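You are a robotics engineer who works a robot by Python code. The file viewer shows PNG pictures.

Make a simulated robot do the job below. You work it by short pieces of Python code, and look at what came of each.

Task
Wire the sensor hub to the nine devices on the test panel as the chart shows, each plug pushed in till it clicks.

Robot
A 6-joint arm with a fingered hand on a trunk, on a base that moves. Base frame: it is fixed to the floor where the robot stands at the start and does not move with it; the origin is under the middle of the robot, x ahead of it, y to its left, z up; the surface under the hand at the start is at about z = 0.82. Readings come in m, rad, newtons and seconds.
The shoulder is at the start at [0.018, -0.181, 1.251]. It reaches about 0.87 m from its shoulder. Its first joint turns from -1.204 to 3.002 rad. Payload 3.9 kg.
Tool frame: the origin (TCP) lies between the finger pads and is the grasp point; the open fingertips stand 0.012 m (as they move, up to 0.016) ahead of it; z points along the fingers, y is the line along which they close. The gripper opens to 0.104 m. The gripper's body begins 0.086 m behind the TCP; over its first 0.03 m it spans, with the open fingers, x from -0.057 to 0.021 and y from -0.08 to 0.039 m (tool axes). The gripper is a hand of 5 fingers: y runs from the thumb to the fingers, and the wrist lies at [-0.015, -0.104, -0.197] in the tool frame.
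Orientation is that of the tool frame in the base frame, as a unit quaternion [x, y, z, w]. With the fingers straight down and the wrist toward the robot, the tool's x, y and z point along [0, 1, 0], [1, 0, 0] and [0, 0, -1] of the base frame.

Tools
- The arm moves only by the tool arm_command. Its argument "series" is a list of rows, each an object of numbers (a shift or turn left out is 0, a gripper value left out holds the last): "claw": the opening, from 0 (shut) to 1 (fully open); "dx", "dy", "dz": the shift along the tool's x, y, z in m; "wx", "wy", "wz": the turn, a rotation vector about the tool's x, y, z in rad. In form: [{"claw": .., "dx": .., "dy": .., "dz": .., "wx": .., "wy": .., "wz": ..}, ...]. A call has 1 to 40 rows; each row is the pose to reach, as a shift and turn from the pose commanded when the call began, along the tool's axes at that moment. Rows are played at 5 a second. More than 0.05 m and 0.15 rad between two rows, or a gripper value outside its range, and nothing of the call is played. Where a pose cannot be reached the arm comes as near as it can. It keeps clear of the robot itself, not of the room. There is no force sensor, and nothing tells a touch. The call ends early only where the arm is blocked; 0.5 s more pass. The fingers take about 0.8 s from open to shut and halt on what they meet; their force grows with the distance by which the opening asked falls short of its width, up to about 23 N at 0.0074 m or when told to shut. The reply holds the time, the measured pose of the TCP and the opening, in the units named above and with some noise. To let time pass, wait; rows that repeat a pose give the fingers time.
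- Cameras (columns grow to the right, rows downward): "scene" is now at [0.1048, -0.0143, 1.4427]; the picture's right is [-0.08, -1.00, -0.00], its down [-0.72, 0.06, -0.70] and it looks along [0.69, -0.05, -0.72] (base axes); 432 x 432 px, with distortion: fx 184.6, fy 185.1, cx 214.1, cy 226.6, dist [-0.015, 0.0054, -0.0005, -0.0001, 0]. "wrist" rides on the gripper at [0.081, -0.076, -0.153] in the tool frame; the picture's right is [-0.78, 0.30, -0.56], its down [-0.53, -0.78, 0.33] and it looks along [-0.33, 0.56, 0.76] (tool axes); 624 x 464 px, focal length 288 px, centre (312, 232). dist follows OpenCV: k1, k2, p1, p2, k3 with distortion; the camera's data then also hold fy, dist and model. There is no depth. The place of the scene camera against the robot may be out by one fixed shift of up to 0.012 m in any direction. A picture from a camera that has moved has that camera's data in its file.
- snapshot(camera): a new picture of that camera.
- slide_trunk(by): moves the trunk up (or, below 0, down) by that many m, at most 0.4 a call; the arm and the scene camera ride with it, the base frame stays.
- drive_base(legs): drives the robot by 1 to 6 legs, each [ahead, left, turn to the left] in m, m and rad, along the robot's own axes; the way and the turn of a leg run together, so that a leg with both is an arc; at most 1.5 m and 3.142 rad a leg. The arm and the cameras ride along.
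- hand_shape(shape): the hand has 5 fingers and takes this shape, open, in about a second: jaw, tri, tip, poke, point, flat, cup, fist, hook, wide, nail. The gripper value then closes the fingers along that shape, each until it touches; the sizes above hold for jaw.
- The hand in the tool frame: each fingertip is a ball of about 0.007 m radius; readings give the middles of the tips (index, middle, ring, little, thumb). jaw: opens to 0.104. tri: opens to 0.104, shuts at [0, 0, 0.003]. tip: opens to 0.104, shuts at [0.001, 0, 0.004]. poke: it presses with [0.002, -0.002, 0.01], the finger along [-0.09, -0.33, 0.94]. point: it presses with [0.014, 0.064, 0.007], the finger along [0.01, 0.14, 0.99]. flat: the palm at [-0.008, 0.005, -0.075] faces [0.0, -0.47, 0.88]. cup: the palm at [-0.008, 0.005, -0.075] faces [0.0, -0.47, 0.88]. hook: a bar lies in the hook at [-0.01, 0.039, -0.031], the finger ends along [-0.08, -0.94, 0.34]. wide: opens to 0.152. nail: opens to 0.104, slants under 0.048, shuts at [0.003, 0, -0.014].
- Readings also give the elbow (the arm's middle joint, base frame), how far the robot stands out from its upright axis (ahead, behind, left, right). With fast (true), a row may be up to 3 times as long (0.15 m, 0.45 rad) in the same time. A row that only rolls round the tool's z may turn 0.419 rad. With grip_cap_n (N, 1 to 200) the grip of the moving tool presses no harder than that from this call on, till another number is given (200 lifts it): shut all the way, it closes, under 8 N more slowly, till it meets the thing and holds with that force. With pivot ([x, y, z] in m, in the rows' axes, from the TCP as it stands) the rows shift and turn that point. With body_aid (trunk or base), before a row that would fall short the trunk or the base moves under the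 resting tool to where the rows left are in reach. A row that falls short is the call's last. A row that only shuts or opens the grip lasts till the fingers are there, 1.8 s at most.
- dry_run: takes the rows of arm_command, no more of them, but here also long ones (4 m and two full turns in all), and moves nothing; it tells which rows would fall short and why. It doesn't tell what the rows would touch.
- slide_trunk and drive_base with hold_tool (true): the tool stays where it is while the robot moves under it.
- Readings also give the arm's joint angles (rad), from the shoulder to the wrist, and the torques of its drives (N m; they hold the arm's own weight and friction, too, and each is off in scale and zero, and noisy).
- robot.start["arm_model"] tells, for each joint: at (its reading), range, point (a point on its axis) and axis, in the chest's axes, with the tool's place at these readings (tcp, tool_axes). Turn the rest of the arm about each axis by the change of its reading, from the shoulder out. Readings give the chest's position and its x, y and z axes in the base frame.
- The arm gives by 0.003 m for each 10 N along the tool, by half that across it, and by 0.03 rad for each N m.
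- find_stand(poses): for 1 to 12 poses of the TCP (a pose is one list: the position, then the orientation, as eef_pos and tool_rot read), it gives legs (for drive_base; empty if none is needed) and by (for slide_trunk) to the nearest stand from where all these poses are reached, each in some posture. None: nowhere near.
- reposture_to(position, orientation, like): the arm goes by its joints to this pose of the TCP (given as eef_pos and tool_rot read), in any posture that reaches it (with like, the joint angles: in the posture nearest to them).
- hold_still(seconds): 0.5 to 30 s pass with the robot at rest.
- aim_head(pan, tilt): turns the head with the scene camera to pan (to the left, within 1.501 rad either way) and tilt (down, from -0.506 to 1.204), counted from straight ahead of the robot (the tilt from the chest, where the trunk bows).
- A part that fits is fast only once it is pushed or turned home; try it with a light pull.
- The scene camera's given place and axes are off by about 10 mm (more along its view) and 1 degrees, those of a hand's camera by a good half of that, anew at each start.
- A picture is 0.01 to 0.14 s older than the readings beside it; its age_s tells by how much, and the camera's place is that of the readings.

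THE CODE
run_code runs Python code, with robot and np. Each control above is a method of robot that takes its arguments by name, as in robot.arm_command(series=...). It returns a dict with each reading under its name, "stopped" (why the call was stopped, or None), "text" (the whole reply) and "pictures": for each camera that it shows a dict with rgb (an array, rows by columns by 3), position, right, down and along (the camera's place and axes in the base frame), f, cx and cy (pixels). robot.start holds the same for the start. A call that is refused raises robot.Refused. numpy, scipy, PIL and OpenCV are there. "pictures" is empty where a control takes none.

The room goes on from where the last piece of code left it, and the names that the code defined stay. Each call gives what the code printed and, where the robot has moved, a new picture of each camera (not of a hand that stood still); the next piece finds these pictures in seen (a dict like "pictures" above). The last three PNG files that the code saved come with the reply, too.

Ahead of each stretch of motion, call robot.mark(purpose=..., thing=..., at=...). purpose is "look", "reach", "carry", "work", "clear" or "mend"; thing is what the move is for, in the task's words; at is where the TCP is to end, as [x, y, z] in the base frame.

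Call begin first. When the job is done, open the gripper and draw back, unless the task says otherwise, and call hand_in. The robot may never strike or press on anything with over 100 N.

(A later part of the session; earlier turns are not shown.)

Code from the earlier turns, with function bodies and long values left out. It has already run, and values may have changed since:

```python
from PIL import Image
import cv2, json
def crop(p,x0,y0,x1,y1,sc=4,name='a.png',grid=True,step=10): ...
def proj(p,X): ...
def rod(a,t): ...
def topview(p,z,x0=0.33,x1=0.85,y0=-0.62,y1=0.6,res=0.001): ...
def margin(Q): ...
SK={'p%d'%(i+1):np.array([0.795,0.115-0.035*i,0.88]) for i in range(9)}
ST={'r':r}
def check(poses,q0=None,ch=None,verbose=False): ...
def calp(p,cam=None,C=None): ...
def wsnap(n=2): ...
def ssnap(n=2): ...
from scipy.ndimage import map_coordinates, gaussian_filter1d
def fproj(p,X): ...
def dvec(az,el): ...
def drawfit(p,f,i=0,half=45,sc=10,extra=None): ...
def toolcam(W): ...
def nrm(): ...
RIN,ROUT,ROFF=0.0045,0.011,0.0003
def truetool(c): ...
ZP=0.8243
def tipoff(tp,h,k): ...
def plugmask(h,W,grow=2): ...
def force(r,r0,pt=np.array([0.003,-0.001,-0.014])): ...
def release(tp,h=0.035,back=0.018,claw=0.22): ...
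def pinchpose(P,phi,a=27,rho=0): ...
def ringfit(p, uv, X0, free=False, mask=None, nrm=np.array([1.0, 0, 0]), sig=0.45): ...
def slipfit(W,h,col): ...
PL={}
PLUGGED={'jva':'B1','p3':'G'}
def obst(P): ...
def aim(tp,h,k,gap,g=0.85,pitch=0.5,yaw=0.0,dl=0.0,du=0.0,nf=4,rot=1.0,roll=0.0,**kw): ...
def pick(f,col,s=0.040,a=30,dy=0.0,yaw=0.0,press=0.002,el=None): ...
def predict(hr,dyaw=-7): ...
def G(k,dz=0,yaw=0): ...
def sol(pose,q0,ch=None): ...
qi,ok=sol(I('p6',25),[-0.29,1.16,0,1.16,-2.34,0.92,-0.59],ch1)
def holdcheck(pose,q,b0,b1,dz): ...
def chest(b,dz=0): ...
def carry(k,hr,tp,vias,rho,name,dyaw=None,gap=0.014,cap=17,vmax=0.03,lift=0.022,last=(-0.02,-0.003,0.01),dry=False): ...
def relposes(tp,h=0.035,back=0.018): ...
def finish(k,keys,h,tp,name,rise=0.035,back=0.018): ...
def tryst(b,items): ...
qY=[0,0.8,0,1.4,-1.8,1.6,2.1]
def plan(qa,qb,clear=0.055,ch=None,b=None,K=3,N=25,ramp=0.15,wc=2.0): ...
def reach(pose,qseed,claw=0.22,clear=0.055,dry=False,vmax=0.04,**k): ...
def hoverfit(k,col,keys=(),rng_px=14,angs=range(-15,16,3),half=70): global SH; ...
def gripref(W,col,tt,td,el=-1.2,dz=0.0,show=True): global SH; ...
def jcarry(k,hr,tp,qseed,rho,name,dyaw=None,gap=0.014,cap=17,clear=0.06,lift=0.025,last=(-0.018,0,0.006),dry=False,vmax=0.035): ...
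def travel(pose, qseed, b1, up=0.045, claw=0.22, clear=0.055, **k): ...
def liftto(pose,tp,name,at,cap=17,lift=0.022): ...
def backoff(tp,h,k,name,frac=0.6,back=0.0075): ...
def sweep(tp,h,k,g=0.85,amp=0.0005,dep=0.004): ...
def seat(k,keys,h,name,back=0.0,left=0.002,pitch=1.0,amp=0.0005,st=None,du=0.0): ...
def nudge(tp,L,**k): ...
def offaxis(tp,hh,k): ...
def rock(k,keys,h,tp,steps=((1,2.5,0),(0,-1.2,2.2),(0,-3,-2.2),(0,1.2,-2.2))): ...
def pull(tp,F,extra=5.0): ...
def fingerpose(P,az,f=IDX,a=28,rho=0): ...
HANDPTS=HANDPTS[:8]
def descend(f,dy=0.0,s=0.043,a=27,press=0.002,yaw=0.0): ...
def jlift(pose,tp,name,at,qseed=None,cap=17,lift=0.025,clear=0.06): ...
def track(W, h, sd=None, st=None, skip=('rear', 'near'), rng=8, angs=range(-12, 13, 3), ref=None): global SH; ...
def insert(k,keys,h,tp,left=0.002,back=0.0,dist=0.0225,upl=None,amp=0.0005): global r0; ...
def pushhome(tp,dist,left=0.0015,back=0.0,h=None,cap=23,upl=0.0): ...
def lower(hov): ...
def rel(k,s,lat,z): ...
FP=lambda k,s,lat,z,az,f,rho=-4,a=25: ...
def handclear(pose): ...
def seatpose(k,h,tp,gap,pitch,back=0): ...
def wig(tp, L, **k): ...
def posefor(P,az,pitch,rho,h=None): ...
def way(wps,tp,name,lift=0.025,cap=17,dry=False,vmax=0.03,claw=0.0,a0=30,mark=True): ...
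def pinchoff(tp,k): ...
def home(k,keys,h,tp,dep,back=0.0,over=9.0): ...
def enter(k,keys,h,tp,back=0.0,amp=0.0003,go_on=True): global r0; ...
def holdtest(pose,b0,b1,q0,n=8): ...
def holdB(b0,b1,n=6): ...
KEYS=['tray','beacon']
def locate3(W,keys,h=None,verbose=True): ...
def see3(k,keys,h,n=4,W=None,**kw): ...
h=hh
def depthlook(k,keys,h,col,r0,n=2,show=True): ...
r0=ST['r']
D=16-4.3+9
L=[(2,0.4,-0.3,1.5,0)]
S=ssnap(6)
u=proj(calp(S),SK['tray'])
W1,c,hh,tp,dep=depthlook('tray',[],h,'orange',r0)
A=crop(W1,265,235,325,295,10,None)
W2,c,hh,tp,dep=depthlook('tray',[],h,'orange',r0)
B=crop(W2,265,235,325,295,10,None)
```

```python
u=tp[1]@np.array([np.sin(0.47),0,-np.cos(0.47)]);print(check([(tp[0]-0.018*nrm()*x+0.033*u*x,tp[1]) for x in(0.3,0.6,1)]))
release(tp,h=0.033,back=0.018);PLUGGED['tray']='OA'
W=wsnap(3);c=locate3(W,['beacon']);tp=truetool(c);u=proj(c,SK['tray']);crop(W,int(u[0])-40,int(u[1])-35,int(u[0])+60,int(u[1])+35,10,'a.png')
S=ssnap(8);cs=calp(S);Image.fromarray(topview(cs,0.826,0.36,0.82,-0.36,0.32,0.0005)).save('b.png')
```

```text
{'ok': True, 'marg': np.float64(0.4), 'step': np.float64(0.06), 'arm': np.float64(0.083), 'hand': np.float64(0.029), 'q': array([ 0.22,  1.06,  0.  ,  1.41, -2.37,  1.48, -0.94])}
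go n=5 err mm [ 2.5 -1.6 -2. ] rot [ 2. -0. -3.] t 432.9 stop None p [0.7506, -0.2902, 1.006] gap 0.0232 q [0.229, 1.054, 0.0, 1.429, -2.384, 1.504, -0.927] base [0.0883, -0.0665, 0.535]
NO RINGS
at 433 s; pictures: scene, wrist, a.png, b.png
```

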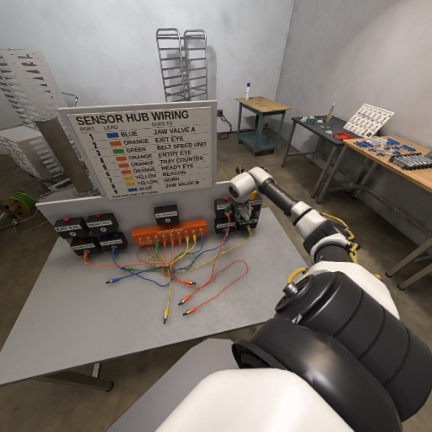

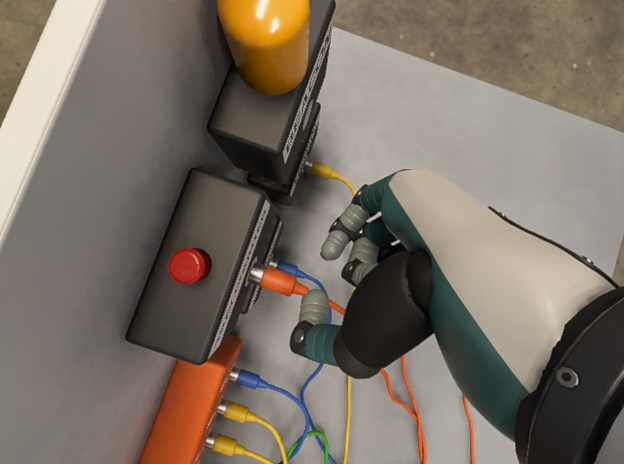

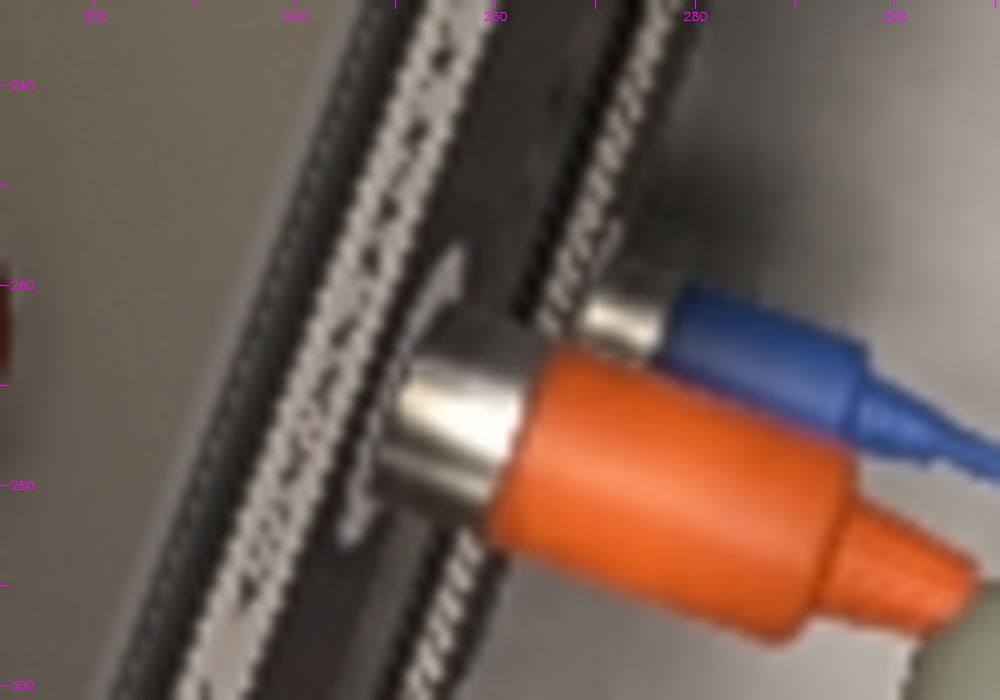

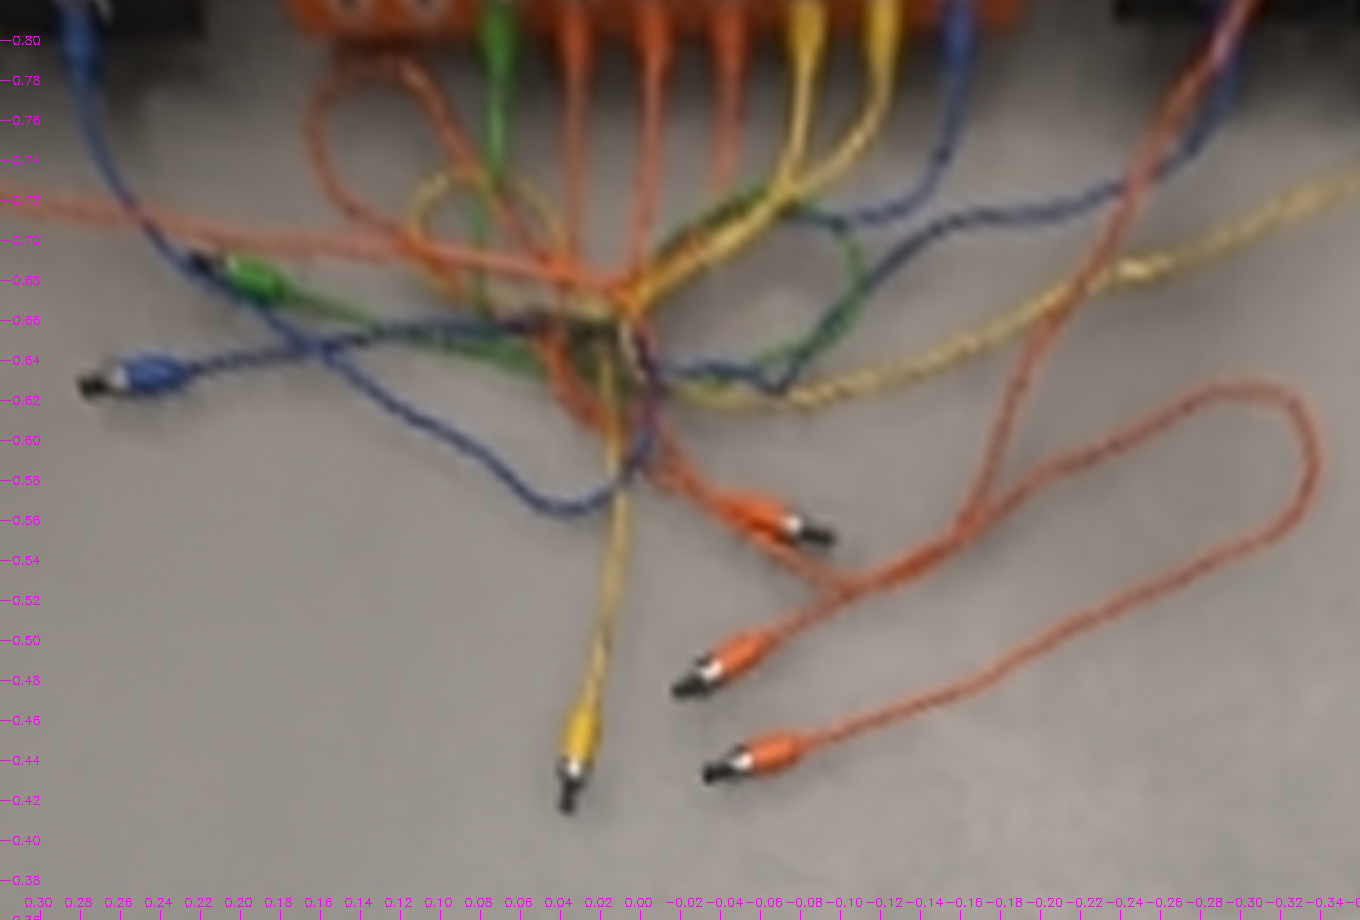

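```python
LEADS=[]
def addlead(P):
    P=np.array(P,float);LEADS.extend([a*(1-u)+b*u for a,b in zip(P[:-1],P[1:]) for u in np.linspace(0,1,4,endpoint=False)])
if 'obst0' not in globals(): obst0=obst
def obst(P):
    P=np.atleast_2d(P);d=obst0(P)
    return np.minimum(d,np.linalg.norm(P[:,None]-np.array(LEADS)[None],axis=2).min(1)+0.005) if LEADS else d
addlead([(0.75,-0.282,0.987),(0.725,-0.278,0.975),(0.712,-0.255,0.925),(0.68,-0.226,0.875),(0.63,-0.19,0.84),(0.56,-0.165,0.825)])
TIPS=[((0.002,0.02,-0.014),0.0),((0.002,-0.03,-0.014),0.0)]
def reach2(pose,qseed,**k):
    HANDPTS.extend(TIPS)
    try: return reach(pose,qseed,**k)
    finally: del HANDPTS[-2:]
PL['Y2b']=(np.array([0.413,0.037,ZP]),dvec(np.radians(170),0));hov=G('Y2b',0.03)
robot.mark(purpose='reach',thing='yellow lead from port 7',at=hov[0].tolist())
r=reach2(hov,qY,claw=0.22,clear=0.06)
W,c,f=hoverfit('Y2b','yellow')
Image.fromarray(topview(c,0.824,0.36,0.6,-0.12,0.12,0.00027)).save('b.png')
```

```text
plan: short 0.001 len 0.49 z 0.845..1.011
28 {'ok': True, 'marg': np.float64(0.17), 'step': np.float64(0.13), 'arm': np.float64(0.095), 'hand': np.float64(0.033), 'q': array([ 0.12,  0.25,  0.  ,  1.3 , -2.08,  1.43,  2.27])}
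go n=28 err mm [ 1.4  2.1 -1. ] rot [-3. -2. -1.] t 439.0 stop None p [0.4477, 0.0306, 0.8457] gap 0.0231 q [0.106, 0.25, 0.0, 1.319, -2.079, 1.435, 2.279] base [0.0883, -0.0665, 0.535]
NO RINGS
plug [0.4158 0.0383 0.8248] z30 0.8245 [166.9   0.6] n 53 rms 0.28 sc 2274 | in tool mid [-14.8   0.6  15.2] [0.868 0.056 0.493]
at 439 s; pictures: scene, wrist, a.png, b.png
```

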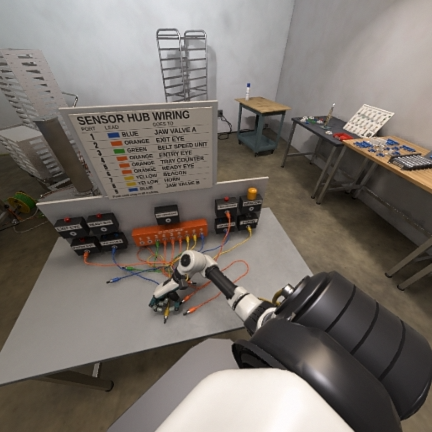

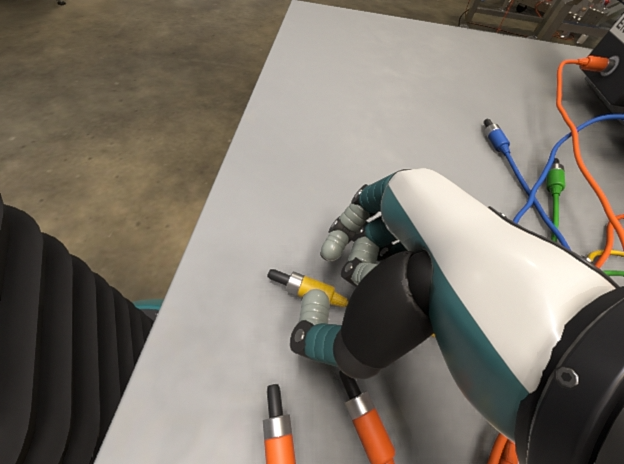

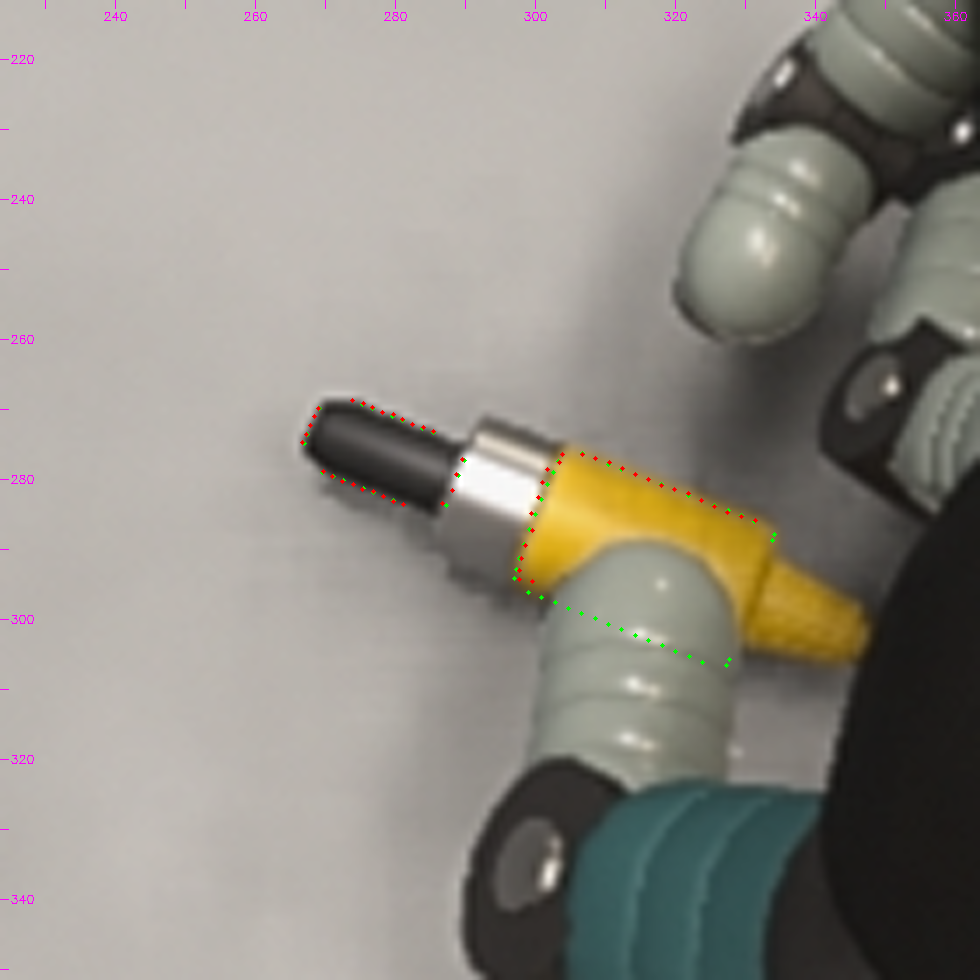

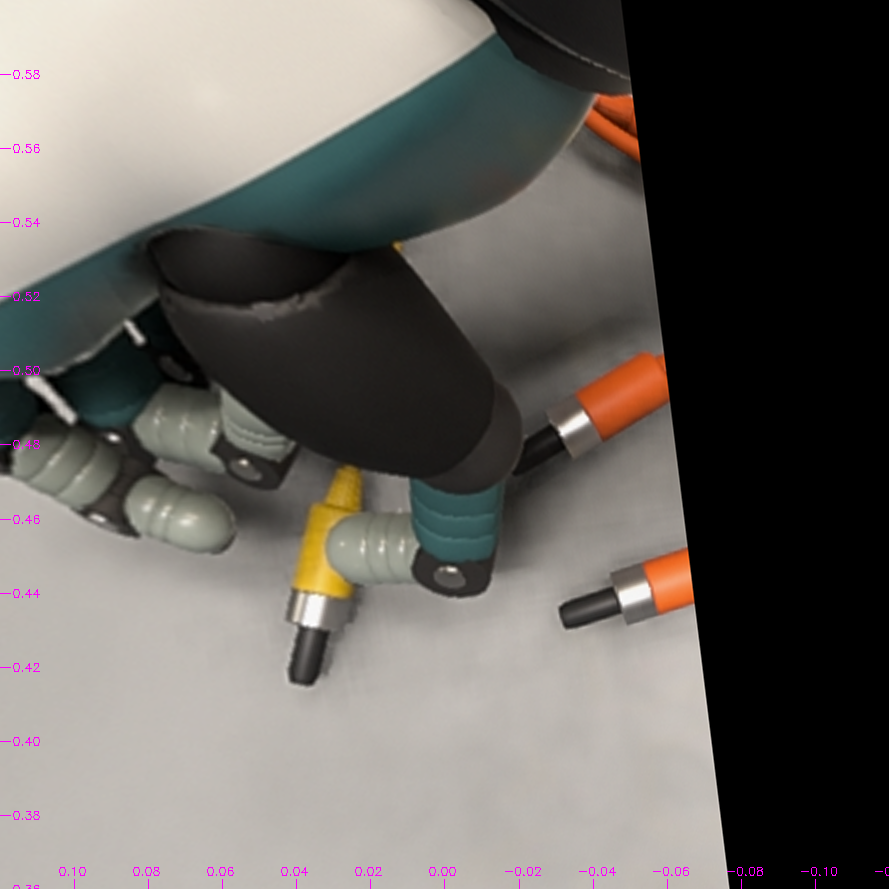

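```python
robot.mark(purpose='reach',thing='yellow lead from port 7',at=[0.452,0.03,0.816])
hr,tp=pick(f,'yellow',a=31,yaw=1,s=0.041,press=0.002)
Image.fromarray(drawfit(hr['cW'],hr,0,55,9)).save('a.png')
print('pitch groups 10,0,-10,-20; rho 0,15,30,45')
for P,az in(([0.47,-0.04,0.885],-160),([0.49,-0.10,0.89],-140),([0.52,-0.17,0.895],-122),([0.55,-0.25,0.91],-108),([0.58,-0.34,0.93],-98),([0.62,-0.42,0.95],-90),([0.65,-0.46,0.97],-85),([0.65,-0.46,0.97],-70),([0.68,-0.45,0.98],-50)):
    o=[]
    for pitch in(10,0,-10,-20):
        for rho in(0,15,30,45):
            qq,ok=sol(pinchpose(P,az,30+pitch,rho),np.array([0,0.8,0,1.1,-2.2,1.6,np.interp(az,[-150,-50],[1.8,0])]))
            o.append('%.2f'%min(margin(qq),1.5-qq[1]) if ok else ' -  ')
        o.append('|')
    print(P,az,' '.join(o))
```

```text
go n=6 err mm [ 0.3 -0.8 -1.1] rot [-0.  6.  3.] t 440.3 stop None p [0.452, 0.0326, 0.814] gap 0.0232 q [0.122, 0.232, 0.0, 1.194, -2.068, 1.361, 2.208] base [0.0883, -0.0665, 0.535]
  tips [0.0018, 0.0192, -0.0139] [0.0027, -0.0197, -0.0148] tq [9.05, 3.27, 0.2, 5.49, 0.78, -0.28, -0.07]
  F [ 1.1 -0.8 -2.8]
closed gap 0.0092 [0.0035, 0.0091, -0.0131] [0.0027, -0.0164, -0.0153]
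in hand tip [36.9 -5.7  7.5] mid [  3.3  -4.9 -10.3] yaw -1.2 tilt 27.8 n 52 rms 0.17 sd 0.59
ref tip [36.8 -5.5  7.8] s 40.2 axis-tips [-1.1 -1.7  2. ] yaw -0.3 tilt 29.9 n 52 rms 0.16 sd [0.12 0.18 0.34]
  shape {'s1': 16.78, 's2': 25.34, 'rb': 7.28, 'rp': 3.93}
pitch groups 10,0,-10,-20; rho 0,15,30,45
[0.47, -0.04, 0.885] -160 0.06 0.01  -    -   | 0.14 0.06  -    -   | 0.25 0.14 0.01  -   | 0.38 0.23 0.06  -   |
[0.49, -0.1, 0.89] -140  -    -    -    -   |  -    -    -    -   | 0.02  -    -    -   | 0.16 0.11 0.04  -   |
[0.52, -0.17, 0.895] -122  -    -    -    -   |  -    -    -    -   |  -    -    -    -   |  -   0.05 0.07  -   |
[0.55, -0.25, 0.91] -108  -    -    -    -   |  -    -    -    -   |  -    -   0.01 0.11 |  -   0.04 0.19 0.30 |
[0.58, -0.34, 0.93] -98  -    -    -   0.03 |  -    -   0.01 0.19 |  -    -   0.19 0.41 |  -   0.09 0.39 0.25 |
[0.62, -0.42, 0.95] -90  -    -   0.05 0.27 |  -    -   0.19 0.30 |  -   0.04 0.32 0.07 |  -   0.13 0.19  -   |
[0.65, -0.46, 0.97] -85  -    -   0.14 0.33 |  -   0.00 0.27 0.15 |  -   0.06 0.26  -   |  -   0.12 0.16  -   |
[0.65, -0.46, 0.97] -70  -   0.03 0.29 0.15 |  -   0.09 0.24  -   |  -   0.14 0.13  -   |  -   0.17 0.03  -   |
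[0.68, -0.45, 0.98] -50  -   0.07 0.26 -0.16 |  -   0.22 0.16  -   |  -   0.22 0.11  -   |  -   0.20 0.13  -   |
at 442 s; pictures: scene, wrist, a.png
```

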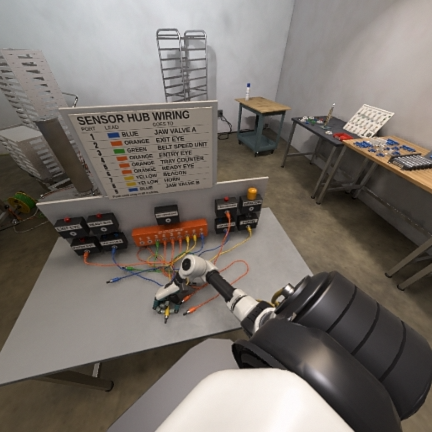

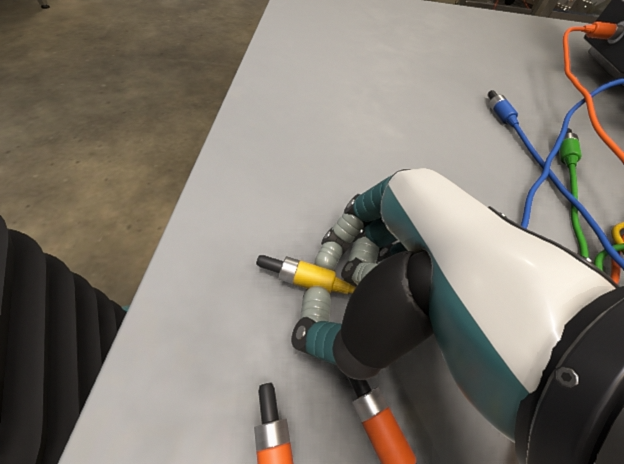

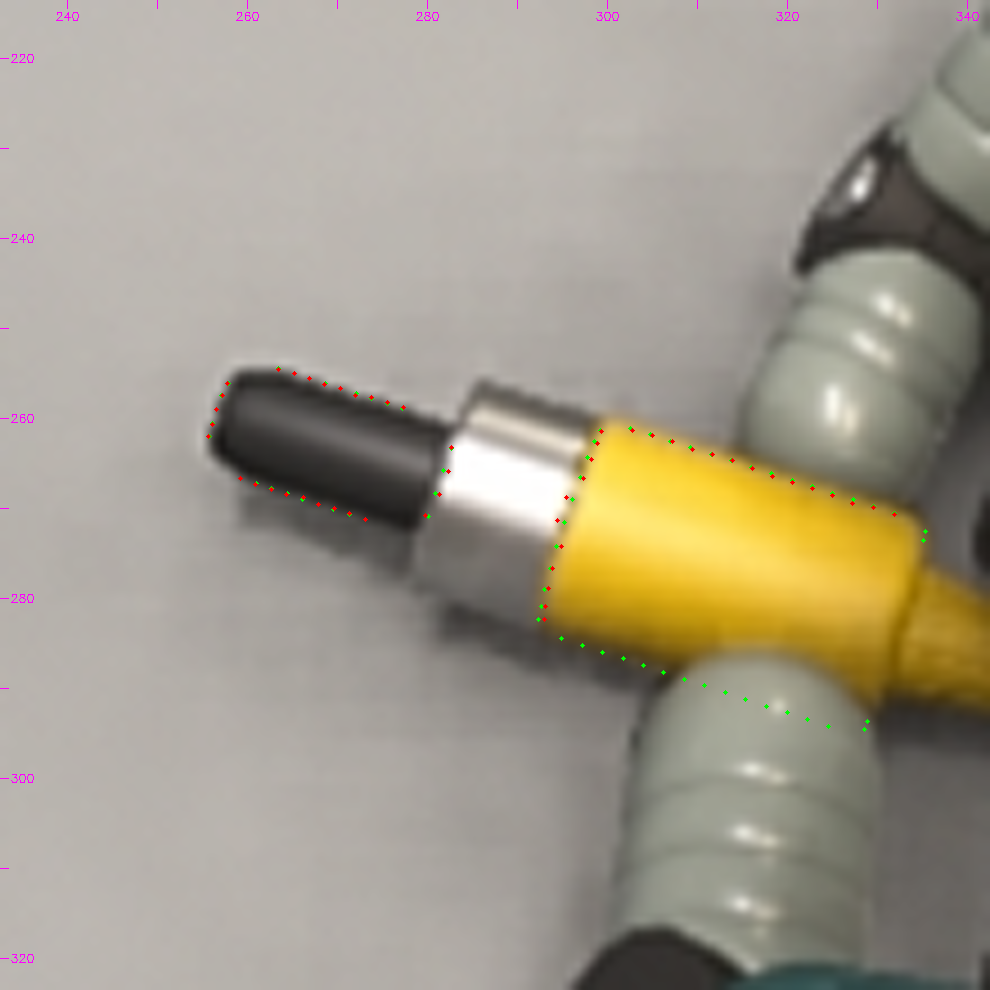

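```python
WP=[([0.47,-0.01,0.885],-175,-9,0),([0.495,-0.065,0.903],-146,-24,5),([0.525,-0.13,0.91],-119,-28,24),([0.555,-0.23,0.918],-101,-15,39),([0.585,-0.33,0.932],-92,-3,43)]
PP=way(WP+[([0.62,-0.41,0.95],-86,6,40),([0.65,-0.455,0.97],-80,8,36)],tp,'',dry=True)
r=way(WP,tp,'yellow lead from port 7 to the beacon');rb=r
W=wsnap(2);h=track(W,predict(hr,-1),st=0.004);tp=truetool(calp(W))
S=ssnap(4);Image.fromarray(topview(calp(S),0.826,0.3,0.85,-0.55,0.55,0.001)).save('a.png')
```

```text
27 {'ok': True, 'marg': np.float64(0.09), 'step': np.float64(0.13), 'arm': np.float64(0.103), 'hand': np.float64(0.042), 'q': array([-0.03,  1.14,  0.  ,  1.4 , -2.47,  1.7 ,  0.6 ])} q2max 1.14
22 {'ok': True, 'marg': np.float64(0.09), 'step': np.float64(0.13), 'arm': np.float64(0.104), 'hand': np.float64(0.042), 'q': array([-0.08,  0.94,  0.  ,  1.72, -2.53,  1.77,  0.96])} q2max 0.94
go n=22 err mm [0.6 2.3 2.5] rot [ 3. -0. -3.] t 446.6 stop None p [0.5895, -0.3357, 0.921] gap 0.0063 q [-0.086, 0.935, 0.0, 1.735, -2.529, 1.784, 0.974] base [0.0883, -0.0665, 0.535]
track tip [37.2 -4.6  7.5] s 40.1 axis-tips [-1.  -2.4  1.8] yaw -0.8 tilt 29.2 n 51 rms 0.24 sd [0.13 0.16 0.3 ]
   tip off ref plane: free -0.5 used -0.5 (tip edges 5)
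at 448 s; pictures: scene, wrist, a.png
```

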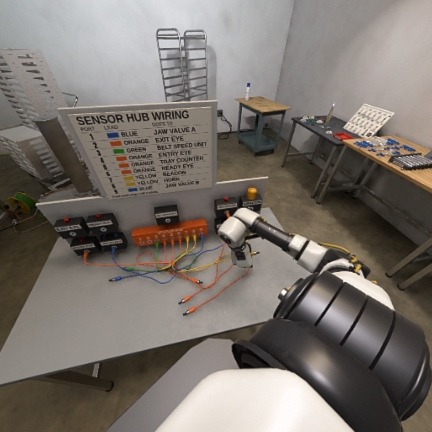

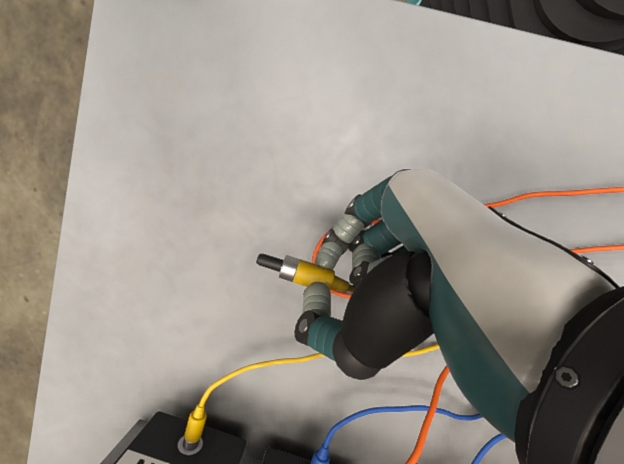

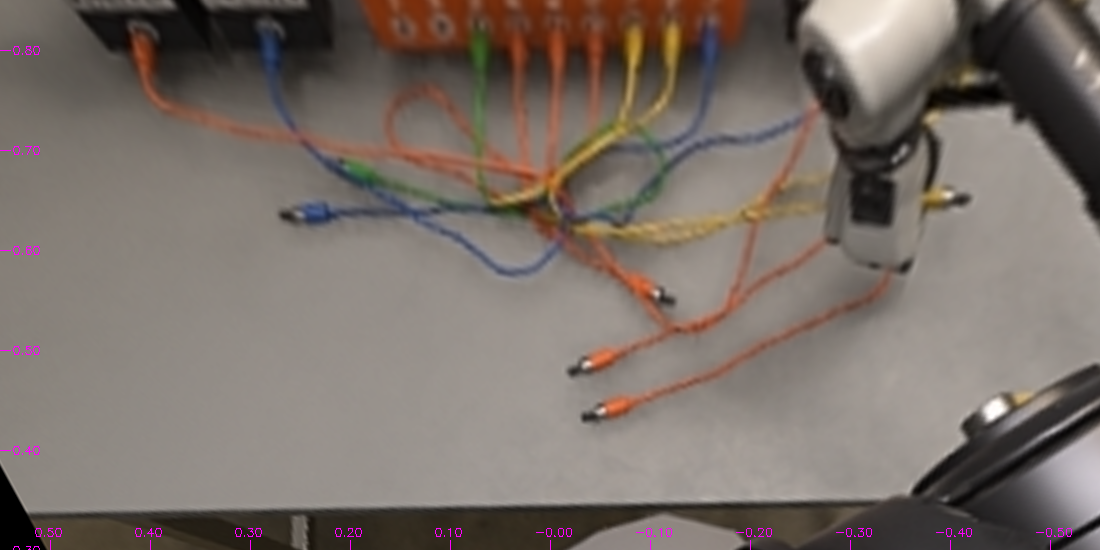

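```python
r=way([([0.62,-0.40,0.948],-87,6,41),([0.648,-0.45,0.968],-81,8,36)],tp,'yellow lead from port 7 to the beacon',lift=0,vmax=0.02);print(force(r,rb)[0])
W=wsnap(2);h=track(W,h,st=0.004);tp=truetool(calp(W))
S=ssnap(6);Image.fromarray(topview(calp(S),0.826,0.3,0.85,-0.55,0.55,0.001)).save('a.png')
```

```text
9 {'ok': True, 'marg': np.float64(0.25), 'step': np.float64(0.08), 'arm': np.float64(0.103), 'hand': np.float64(0.085), 'q': array([-0.01,  1.12,  0.  ,  1.41, -2.49,  1.72,  0.62])} q2max 1.12
go n=9 err mm [-1.  -0.6 -1.3] rot [3. 1. 2.] t 450.7 stop None p [0.6534, -0.4538, 0.9608] gap 0.0061 q [-0.017, 1.129, 0.0, 1.429, -2.48, 1.738, 0.63] base [0.0883, -0.0665, 0.535]
[ 0.4 -1.9  2.8]
track tip [35.7 -6.8  8.2] s 40.3 axis-tips [-0.9 -2.3  1.2] yaw -3.6 tilt 30.9 n 52 rms 0.21 sd [0.12 0.15 0.29]
   tip off ref plane: free 0.8 used 0.8 (tip edges 5)
at 451 s; pictures: scene, wrist, a.png
```

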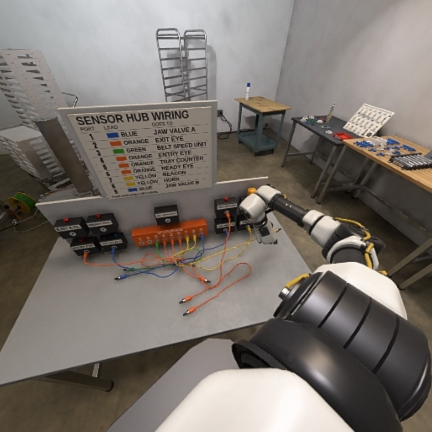

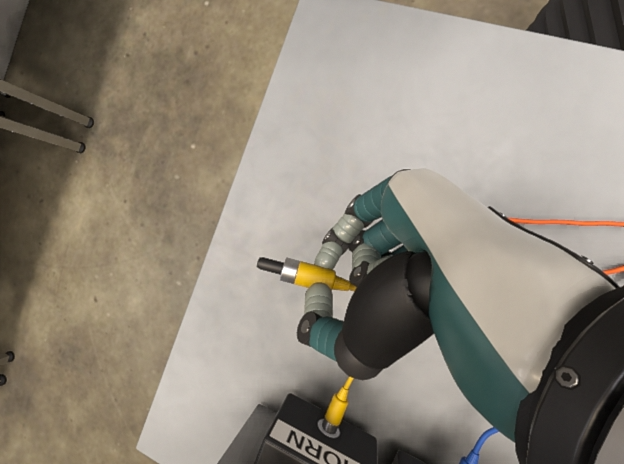

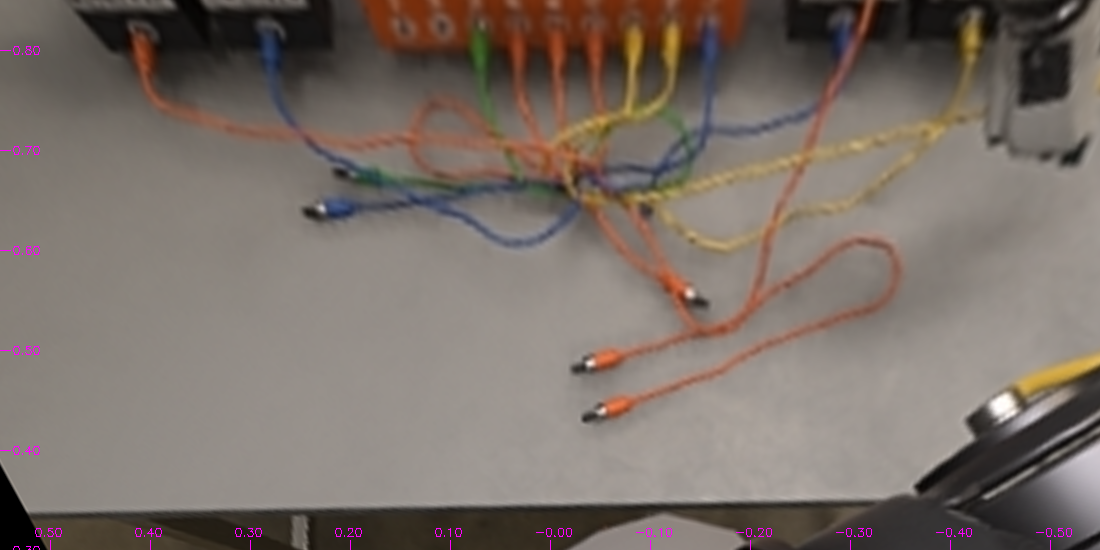

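```python
KEYS=['beacon']
hp=jcarry('beacon',h,tp,qi,17,'yellow lead from port 7 to the beacon',lift=0,dyaw=0,gap=0.016,clear=0.04,last=(-0.018,0.0,0.001))
W,c,h,tp=see3('beacon',KEYS,hp,st=0.004)
S=ssnap(4);Image.fromarray(topview(calp(S),0.826,0.3,0.85,-0.55,0.55,0.001)).save('b.png')
```

```text
plan: short 0.000 len 0.09 z 0.964..0.976
15 {'ok': True, 'marg': np.float64(0.36), 'step': np.float64(0.16), 'arm': np.float64(0.108), 'hand': np.float64(0.056), 'q': array([-0.12,  1.27,  0.  ,  1.41, -2.43,  1.17, -0.78])}
go n=15 err mm [-3.4 -2.2  1.5] rot [ 4.  4. -0.] t 454.4 stop None p [0.7481, -0.4013, 0.9733] gap 0.0057 q [-0.091, 1.251, 0.0, 1.426, -2.45, 1.21, -0.789] base [0.0883, -0.0665, 0.535]
[0.0027, 0.0095, -0.0128] [0.0035, -0.0144, -0.0147]
track tip [39.6 -3.1  3.3] s 40.2 axis-tips [-0.7 -2.8  2.1] yaw 3.0 tilt 21.9 n 43 rms 0.32 sd [0.36 0.34 0.62]
   tip off ref plane: free -5.6 used -5.4 (tip edges 1)
rings {'beacon': 0.0} e [ 0.4  0.4  0.1 -0.2  0.2 -0.1] sd z 1.9
tip vs beacon: gap 10.9 left -3.6 up 4.5 | axis yaw -5.4 pitch 8.0
at 456 s; pictures: scene, wrist, a.png, b.png
```

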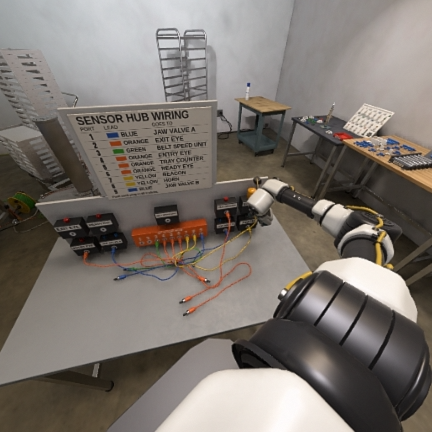

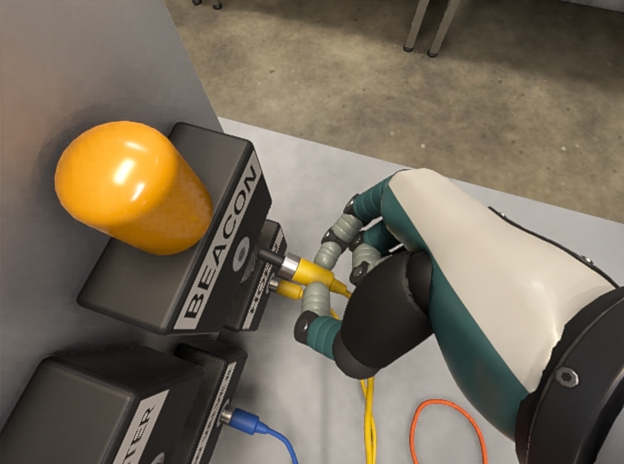

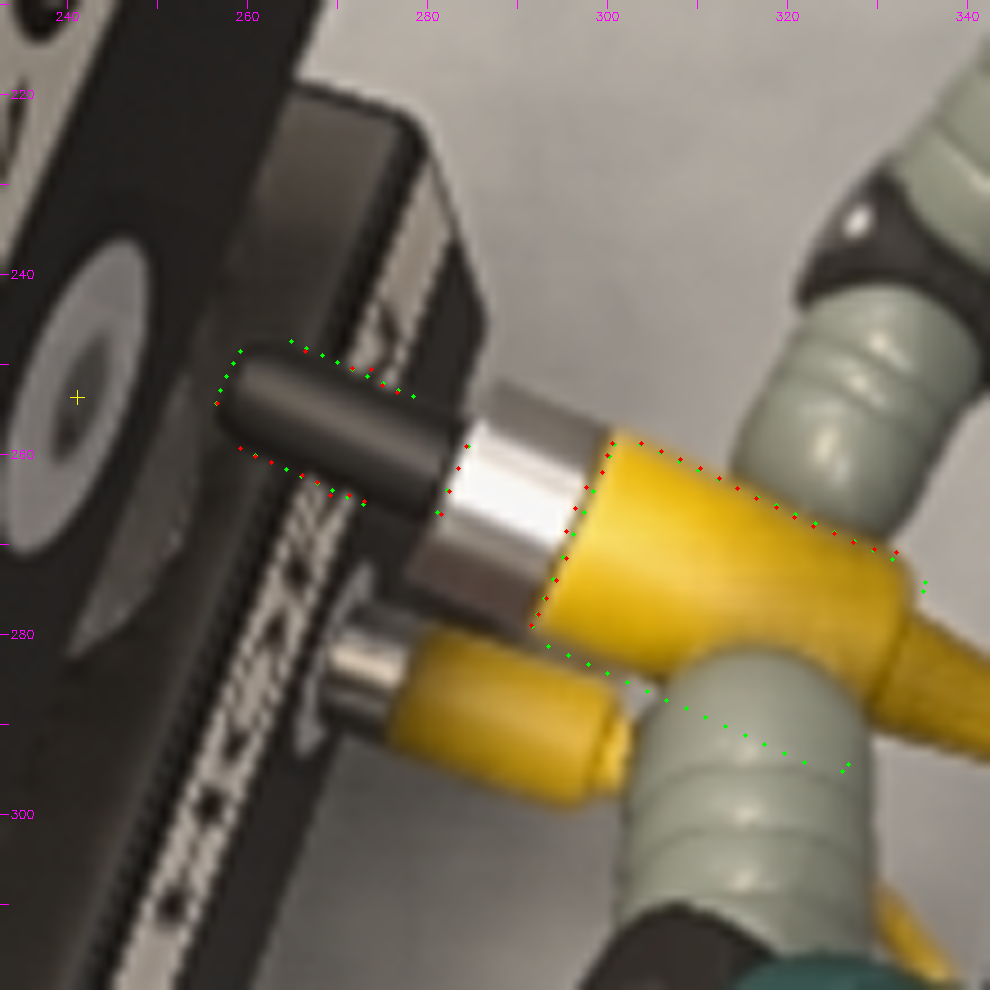

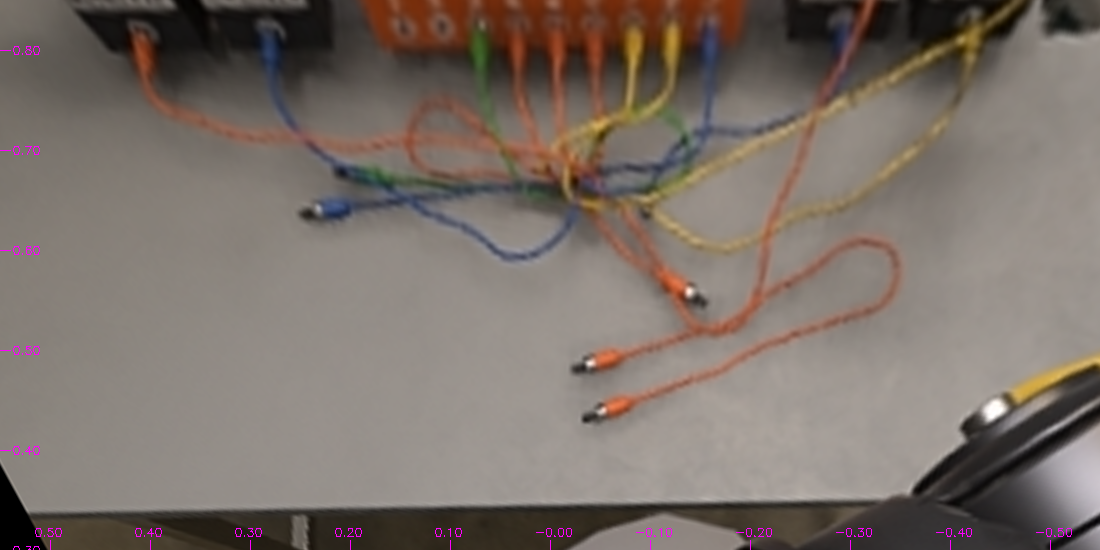

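```python
def ringscale(W,k,h=None):
    c=locate3(W,[k],h,verbose=False);g=ringfit(c,c['ob'][k],SK[k],free=True,nrm=nrm(),mask=plugmask(h,W,1) if h is not None else None)
    D=SK[k]-c['position'];s=ROUT*1e3/g['x'][3];print('ring radii',g['x'][2:].round(2),'ref',round(RIN*1e3,2),round(ROUT*1e3,2),'-> true socket off by',((s-1)*D*1e3).round(1));return (s-1)*D
W=wsnap(10);ds=ringscale(W,'beacon',h)
W,c,h,tp=see3('beacon',KEYS,h,W=W,st=0.004)
print(handclear(seatpose('beacon',h,tp,-0.018,0,3)))
robot.mark(purpose='work',thing='yellow plug into the beacon',at=(seatpose('beacon',h,tp,-0.016,0,2)[0]).tolist())
aim(tp,h,'beacon',0.003,g=0.9,pitch=3,nf=4,rot=0.9)
W,c,h,tp=see3('beacon',KEYS,h,n=8,st=0.004,rng=5,angs=range(-6,7,3));ringscale(W,'beacon',h)
```

```text
ring radii [ 4.68 11.26  0.32] ref 4.5 11.0 -> true socket off by [-1.3  0.6  4. ]
track tip [39.9 -3.1  2.9] s 40.2 axis-tips [-0.6 -2.9  2. ] yaw 3.2 tilt 21.3 n 42 rms 0.31 sd [0.35 0.34 0.61]
   tip off ref plane: free -6.2 used -5.8 (tip edges 1)
rings {'beacon': 0.0} e [ 0.5  0.4  0.1 -0.2  0.2 -0.1] sd z 1.9
tip vs beacon: gap 11.0 left -3.9 up 5.0 | axis yaw -5.8 pitch 8.5
[0.04  0.055 0.033 0.019 0.066 0.021 0.031 0.03 ]
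min hand clear 0.039 seated 0.017
go n=5 err mm [ 0.8 -3.2 -0.2] rot [ 5. -2. -6.] t 457.4 stop None p [0.7537, -0.4008, 0.9722] gap 0.0056 q [-0.005, 1.211, 0.0, 1.339, -2.41, 1.239, -1.016] base [0.0883, -0.0665, 0.535]
  tips [0.0041, 0.0094, -0.0121] [0.001, -0.0139, -0.0148]
track tip [42.  -5.4 -1.9] s 41.1 axis-tips [-0.4 -3.4  1.8] yaw 0.3 tilt 13.8 n 44 rms 0.34 sd [0.12 0.16 0.29]
   tip off ref plane: free -11.1 used -11.0 (tip edges 5)
rings {'beacon': 0.0} e [ 1.  -1.5  0.3  0.6  0.4  0.1] sd z 2.0
tip vs beacon: gap 3.4 left 0.2 up 5.7 | axis yaw -0.3 pitch 11.4
ring radii [ 5.07 11.32  0.33] ref 4.5 11.0 -> true socket off by [-1.   0.8  4.8]
at 458 s; pictures: scene, wrist, a.png
```

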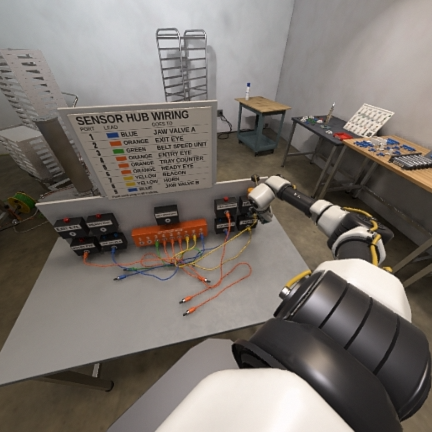

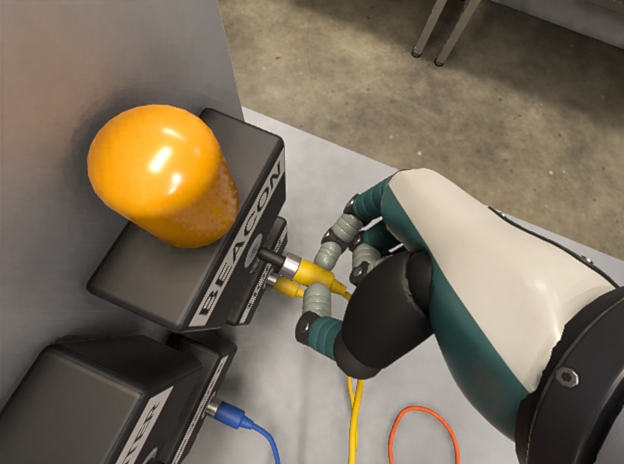

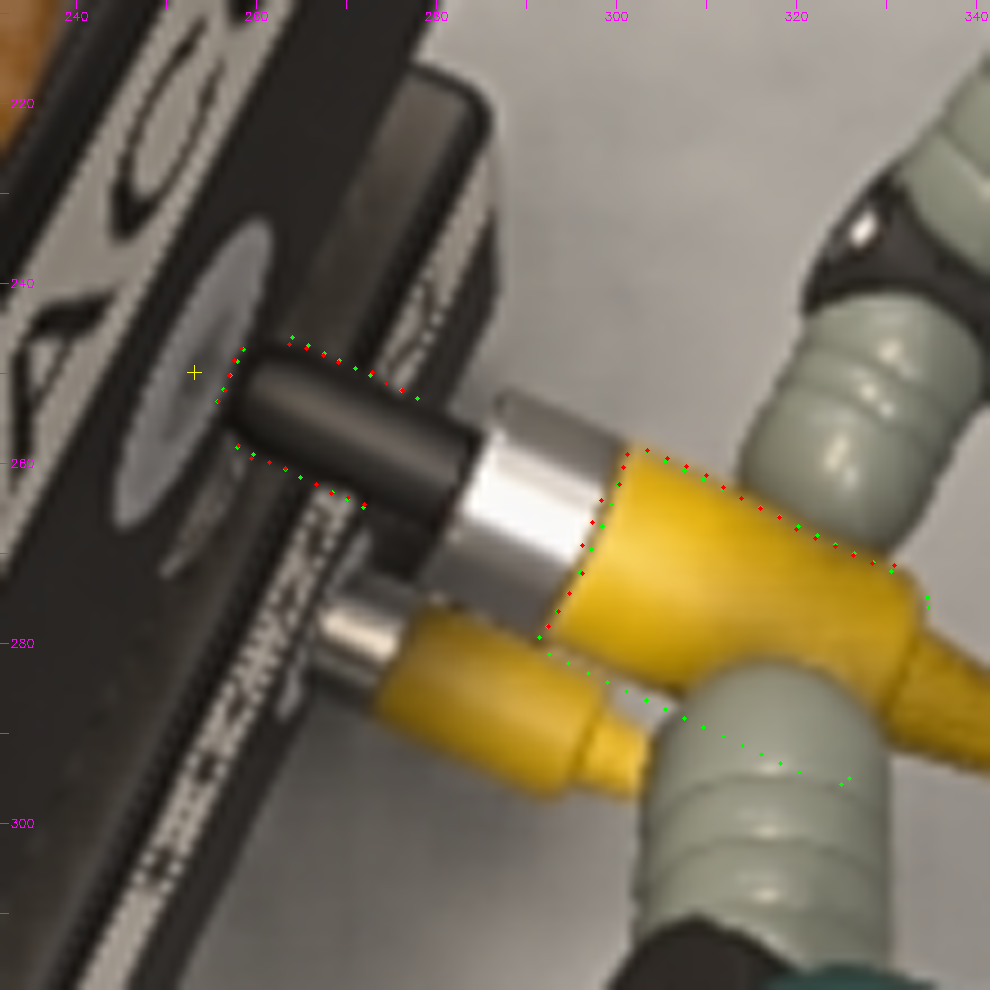

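```python
W=wsnap(14)
def zoom(W,x0,y0,w,h_,sc=20,g=0.5,pts=(),name='b.png'):
    im=np.clip(W['rgb'].astype(float),0,255);im=(255*(im/255)**g).astype(np.uint8)[y0:y0+h_,x0:x0+w];im=cv2.resize(im,None,fx=sc,fy=sc,interpolation=cv2.INTER_CUBIC)
    for col,P in pts:
        for e in P: cv2.circle(im,(int((e[0]-x0+0.5)*sc),int((e[1]-y0+0.5)*sc)),3,col,-1)
    if name: Image.fromarray(im).save(name)
    return im
ct=toolcam(W);zoom(W,246,236,62,50,18,0.45)
L_=W['rgb'].astype(float).mean(2)
for off in(-0.002,0,0.002):
    ey=np.cross(h['d'],h['tip']-ct['position']);ey/=np.linalg.norm(ey);a=fproj(ct,np.array([h['tip']+ey*off]))[0];b=fproj(ct,np.array([h['tip']+ey*off-0.01*h['d']]))[0];e=(b-a)/np.linalg.norm(b-a)
    print(off,[int(map_coordinates(L_,[[a[1]+t*e[1]],[a[0]+t*e[0]]],order=1)[0]) for t in np.arange(-4,5,0.5)])
```

```text
-0.002 [85, 83, 82, 88, 95, 96, 90, 79, 57, 38, 32, 28, 28, 33, 39, 44, 49, 53]
0 [73, 69, 71, 73, 77, 83, 87, 83, 73, 53, 35, 31, 32, 39, 49, 55, 57, 59]
0.002 [81, 78, 80, 82, 85, 92, 98, 102, 82, 60, 43, 29, 23, 22, 22, 24, 26, 28]
at 460 s; pictures: b.png
```

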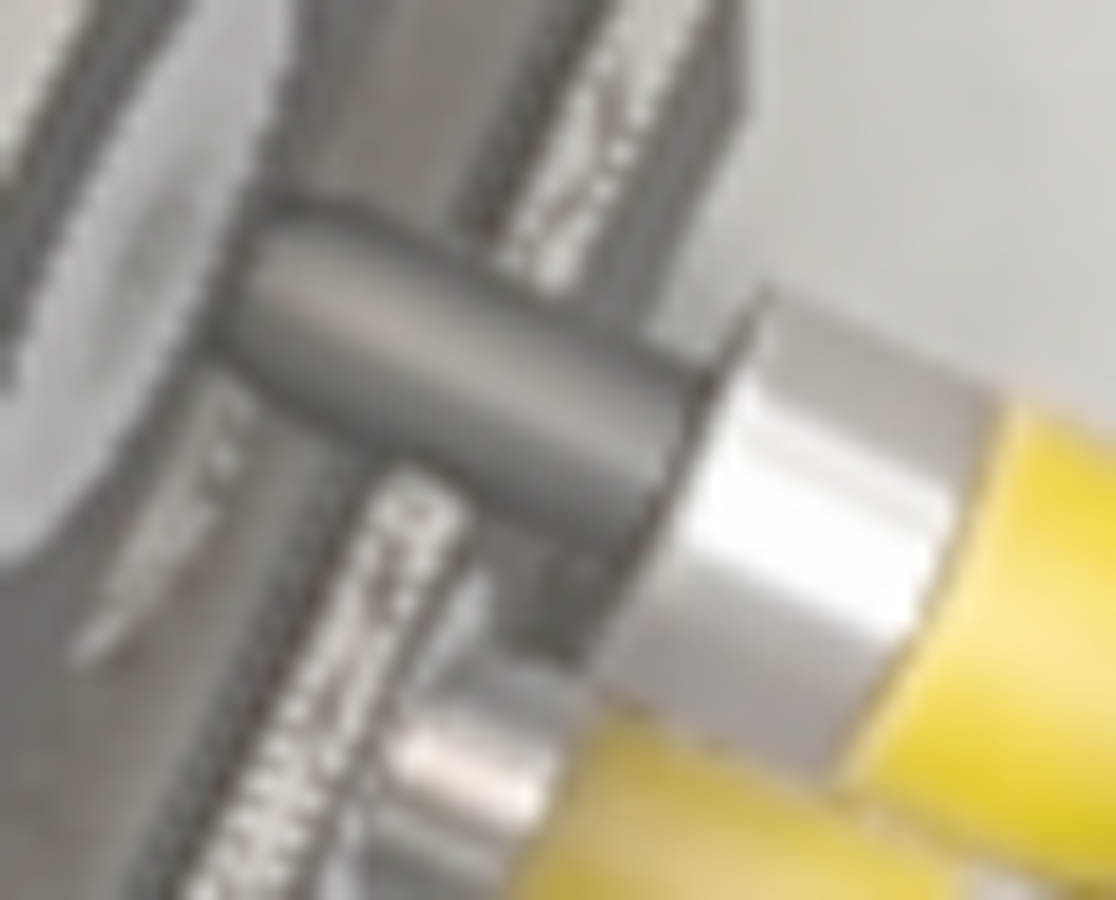

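```python
r0=ST['r'];nudge(tp,[(0.6,0.4,-1.8),(1.4,0.6,-2.8),(1.4,0.6,-2.8)])
W,c,h,tp=see3('beacon',KEYS,h,n=8,st=0.006,rng=3,angs=range(-3,4,3));zoom(W,246,236,62,50,18,0.5);print(force(ST['r'],r0)[0])
```

```text
go n=3 err mm [-0.2 -3.1 -2.2] rot [ 0.  1. -1.] t 460.4 stop None p [0.7559, -0.4003, 0.9711] gap 0.0056 q [0.012, 1.194, 0.0, 1.326, -2.428, 1.243, -1.026] base [0.0883, -0.0665, 0.535]
  tips [0.0041, 0.0094, -0.0121] [0.001, -0.0139, -0.0148]
track tip [43.7 -6.7 -6.2] s 41.8 axis-tips [-0.3 -3.5  2.1] yaw -1.4 tilt 7.0 n 44 rms 0.33 sd [0.11 0.16 0.3 ]
   tip off ref plane: free -15.6 used -15.6 (tip edges 5)
rings {'beacon': 0.0} e [ 0.2 -0.6  0.1  0.2  0.1  0. ] sd z 2.0
tip vs beacon: gap 1.4 left 0.7 up 7.8 | axis yaw -0.8 pitch 18.2
[-0.6 -0.3  0.6]
at 461 s; pictures: scene, wrist, a.png, b.png
```

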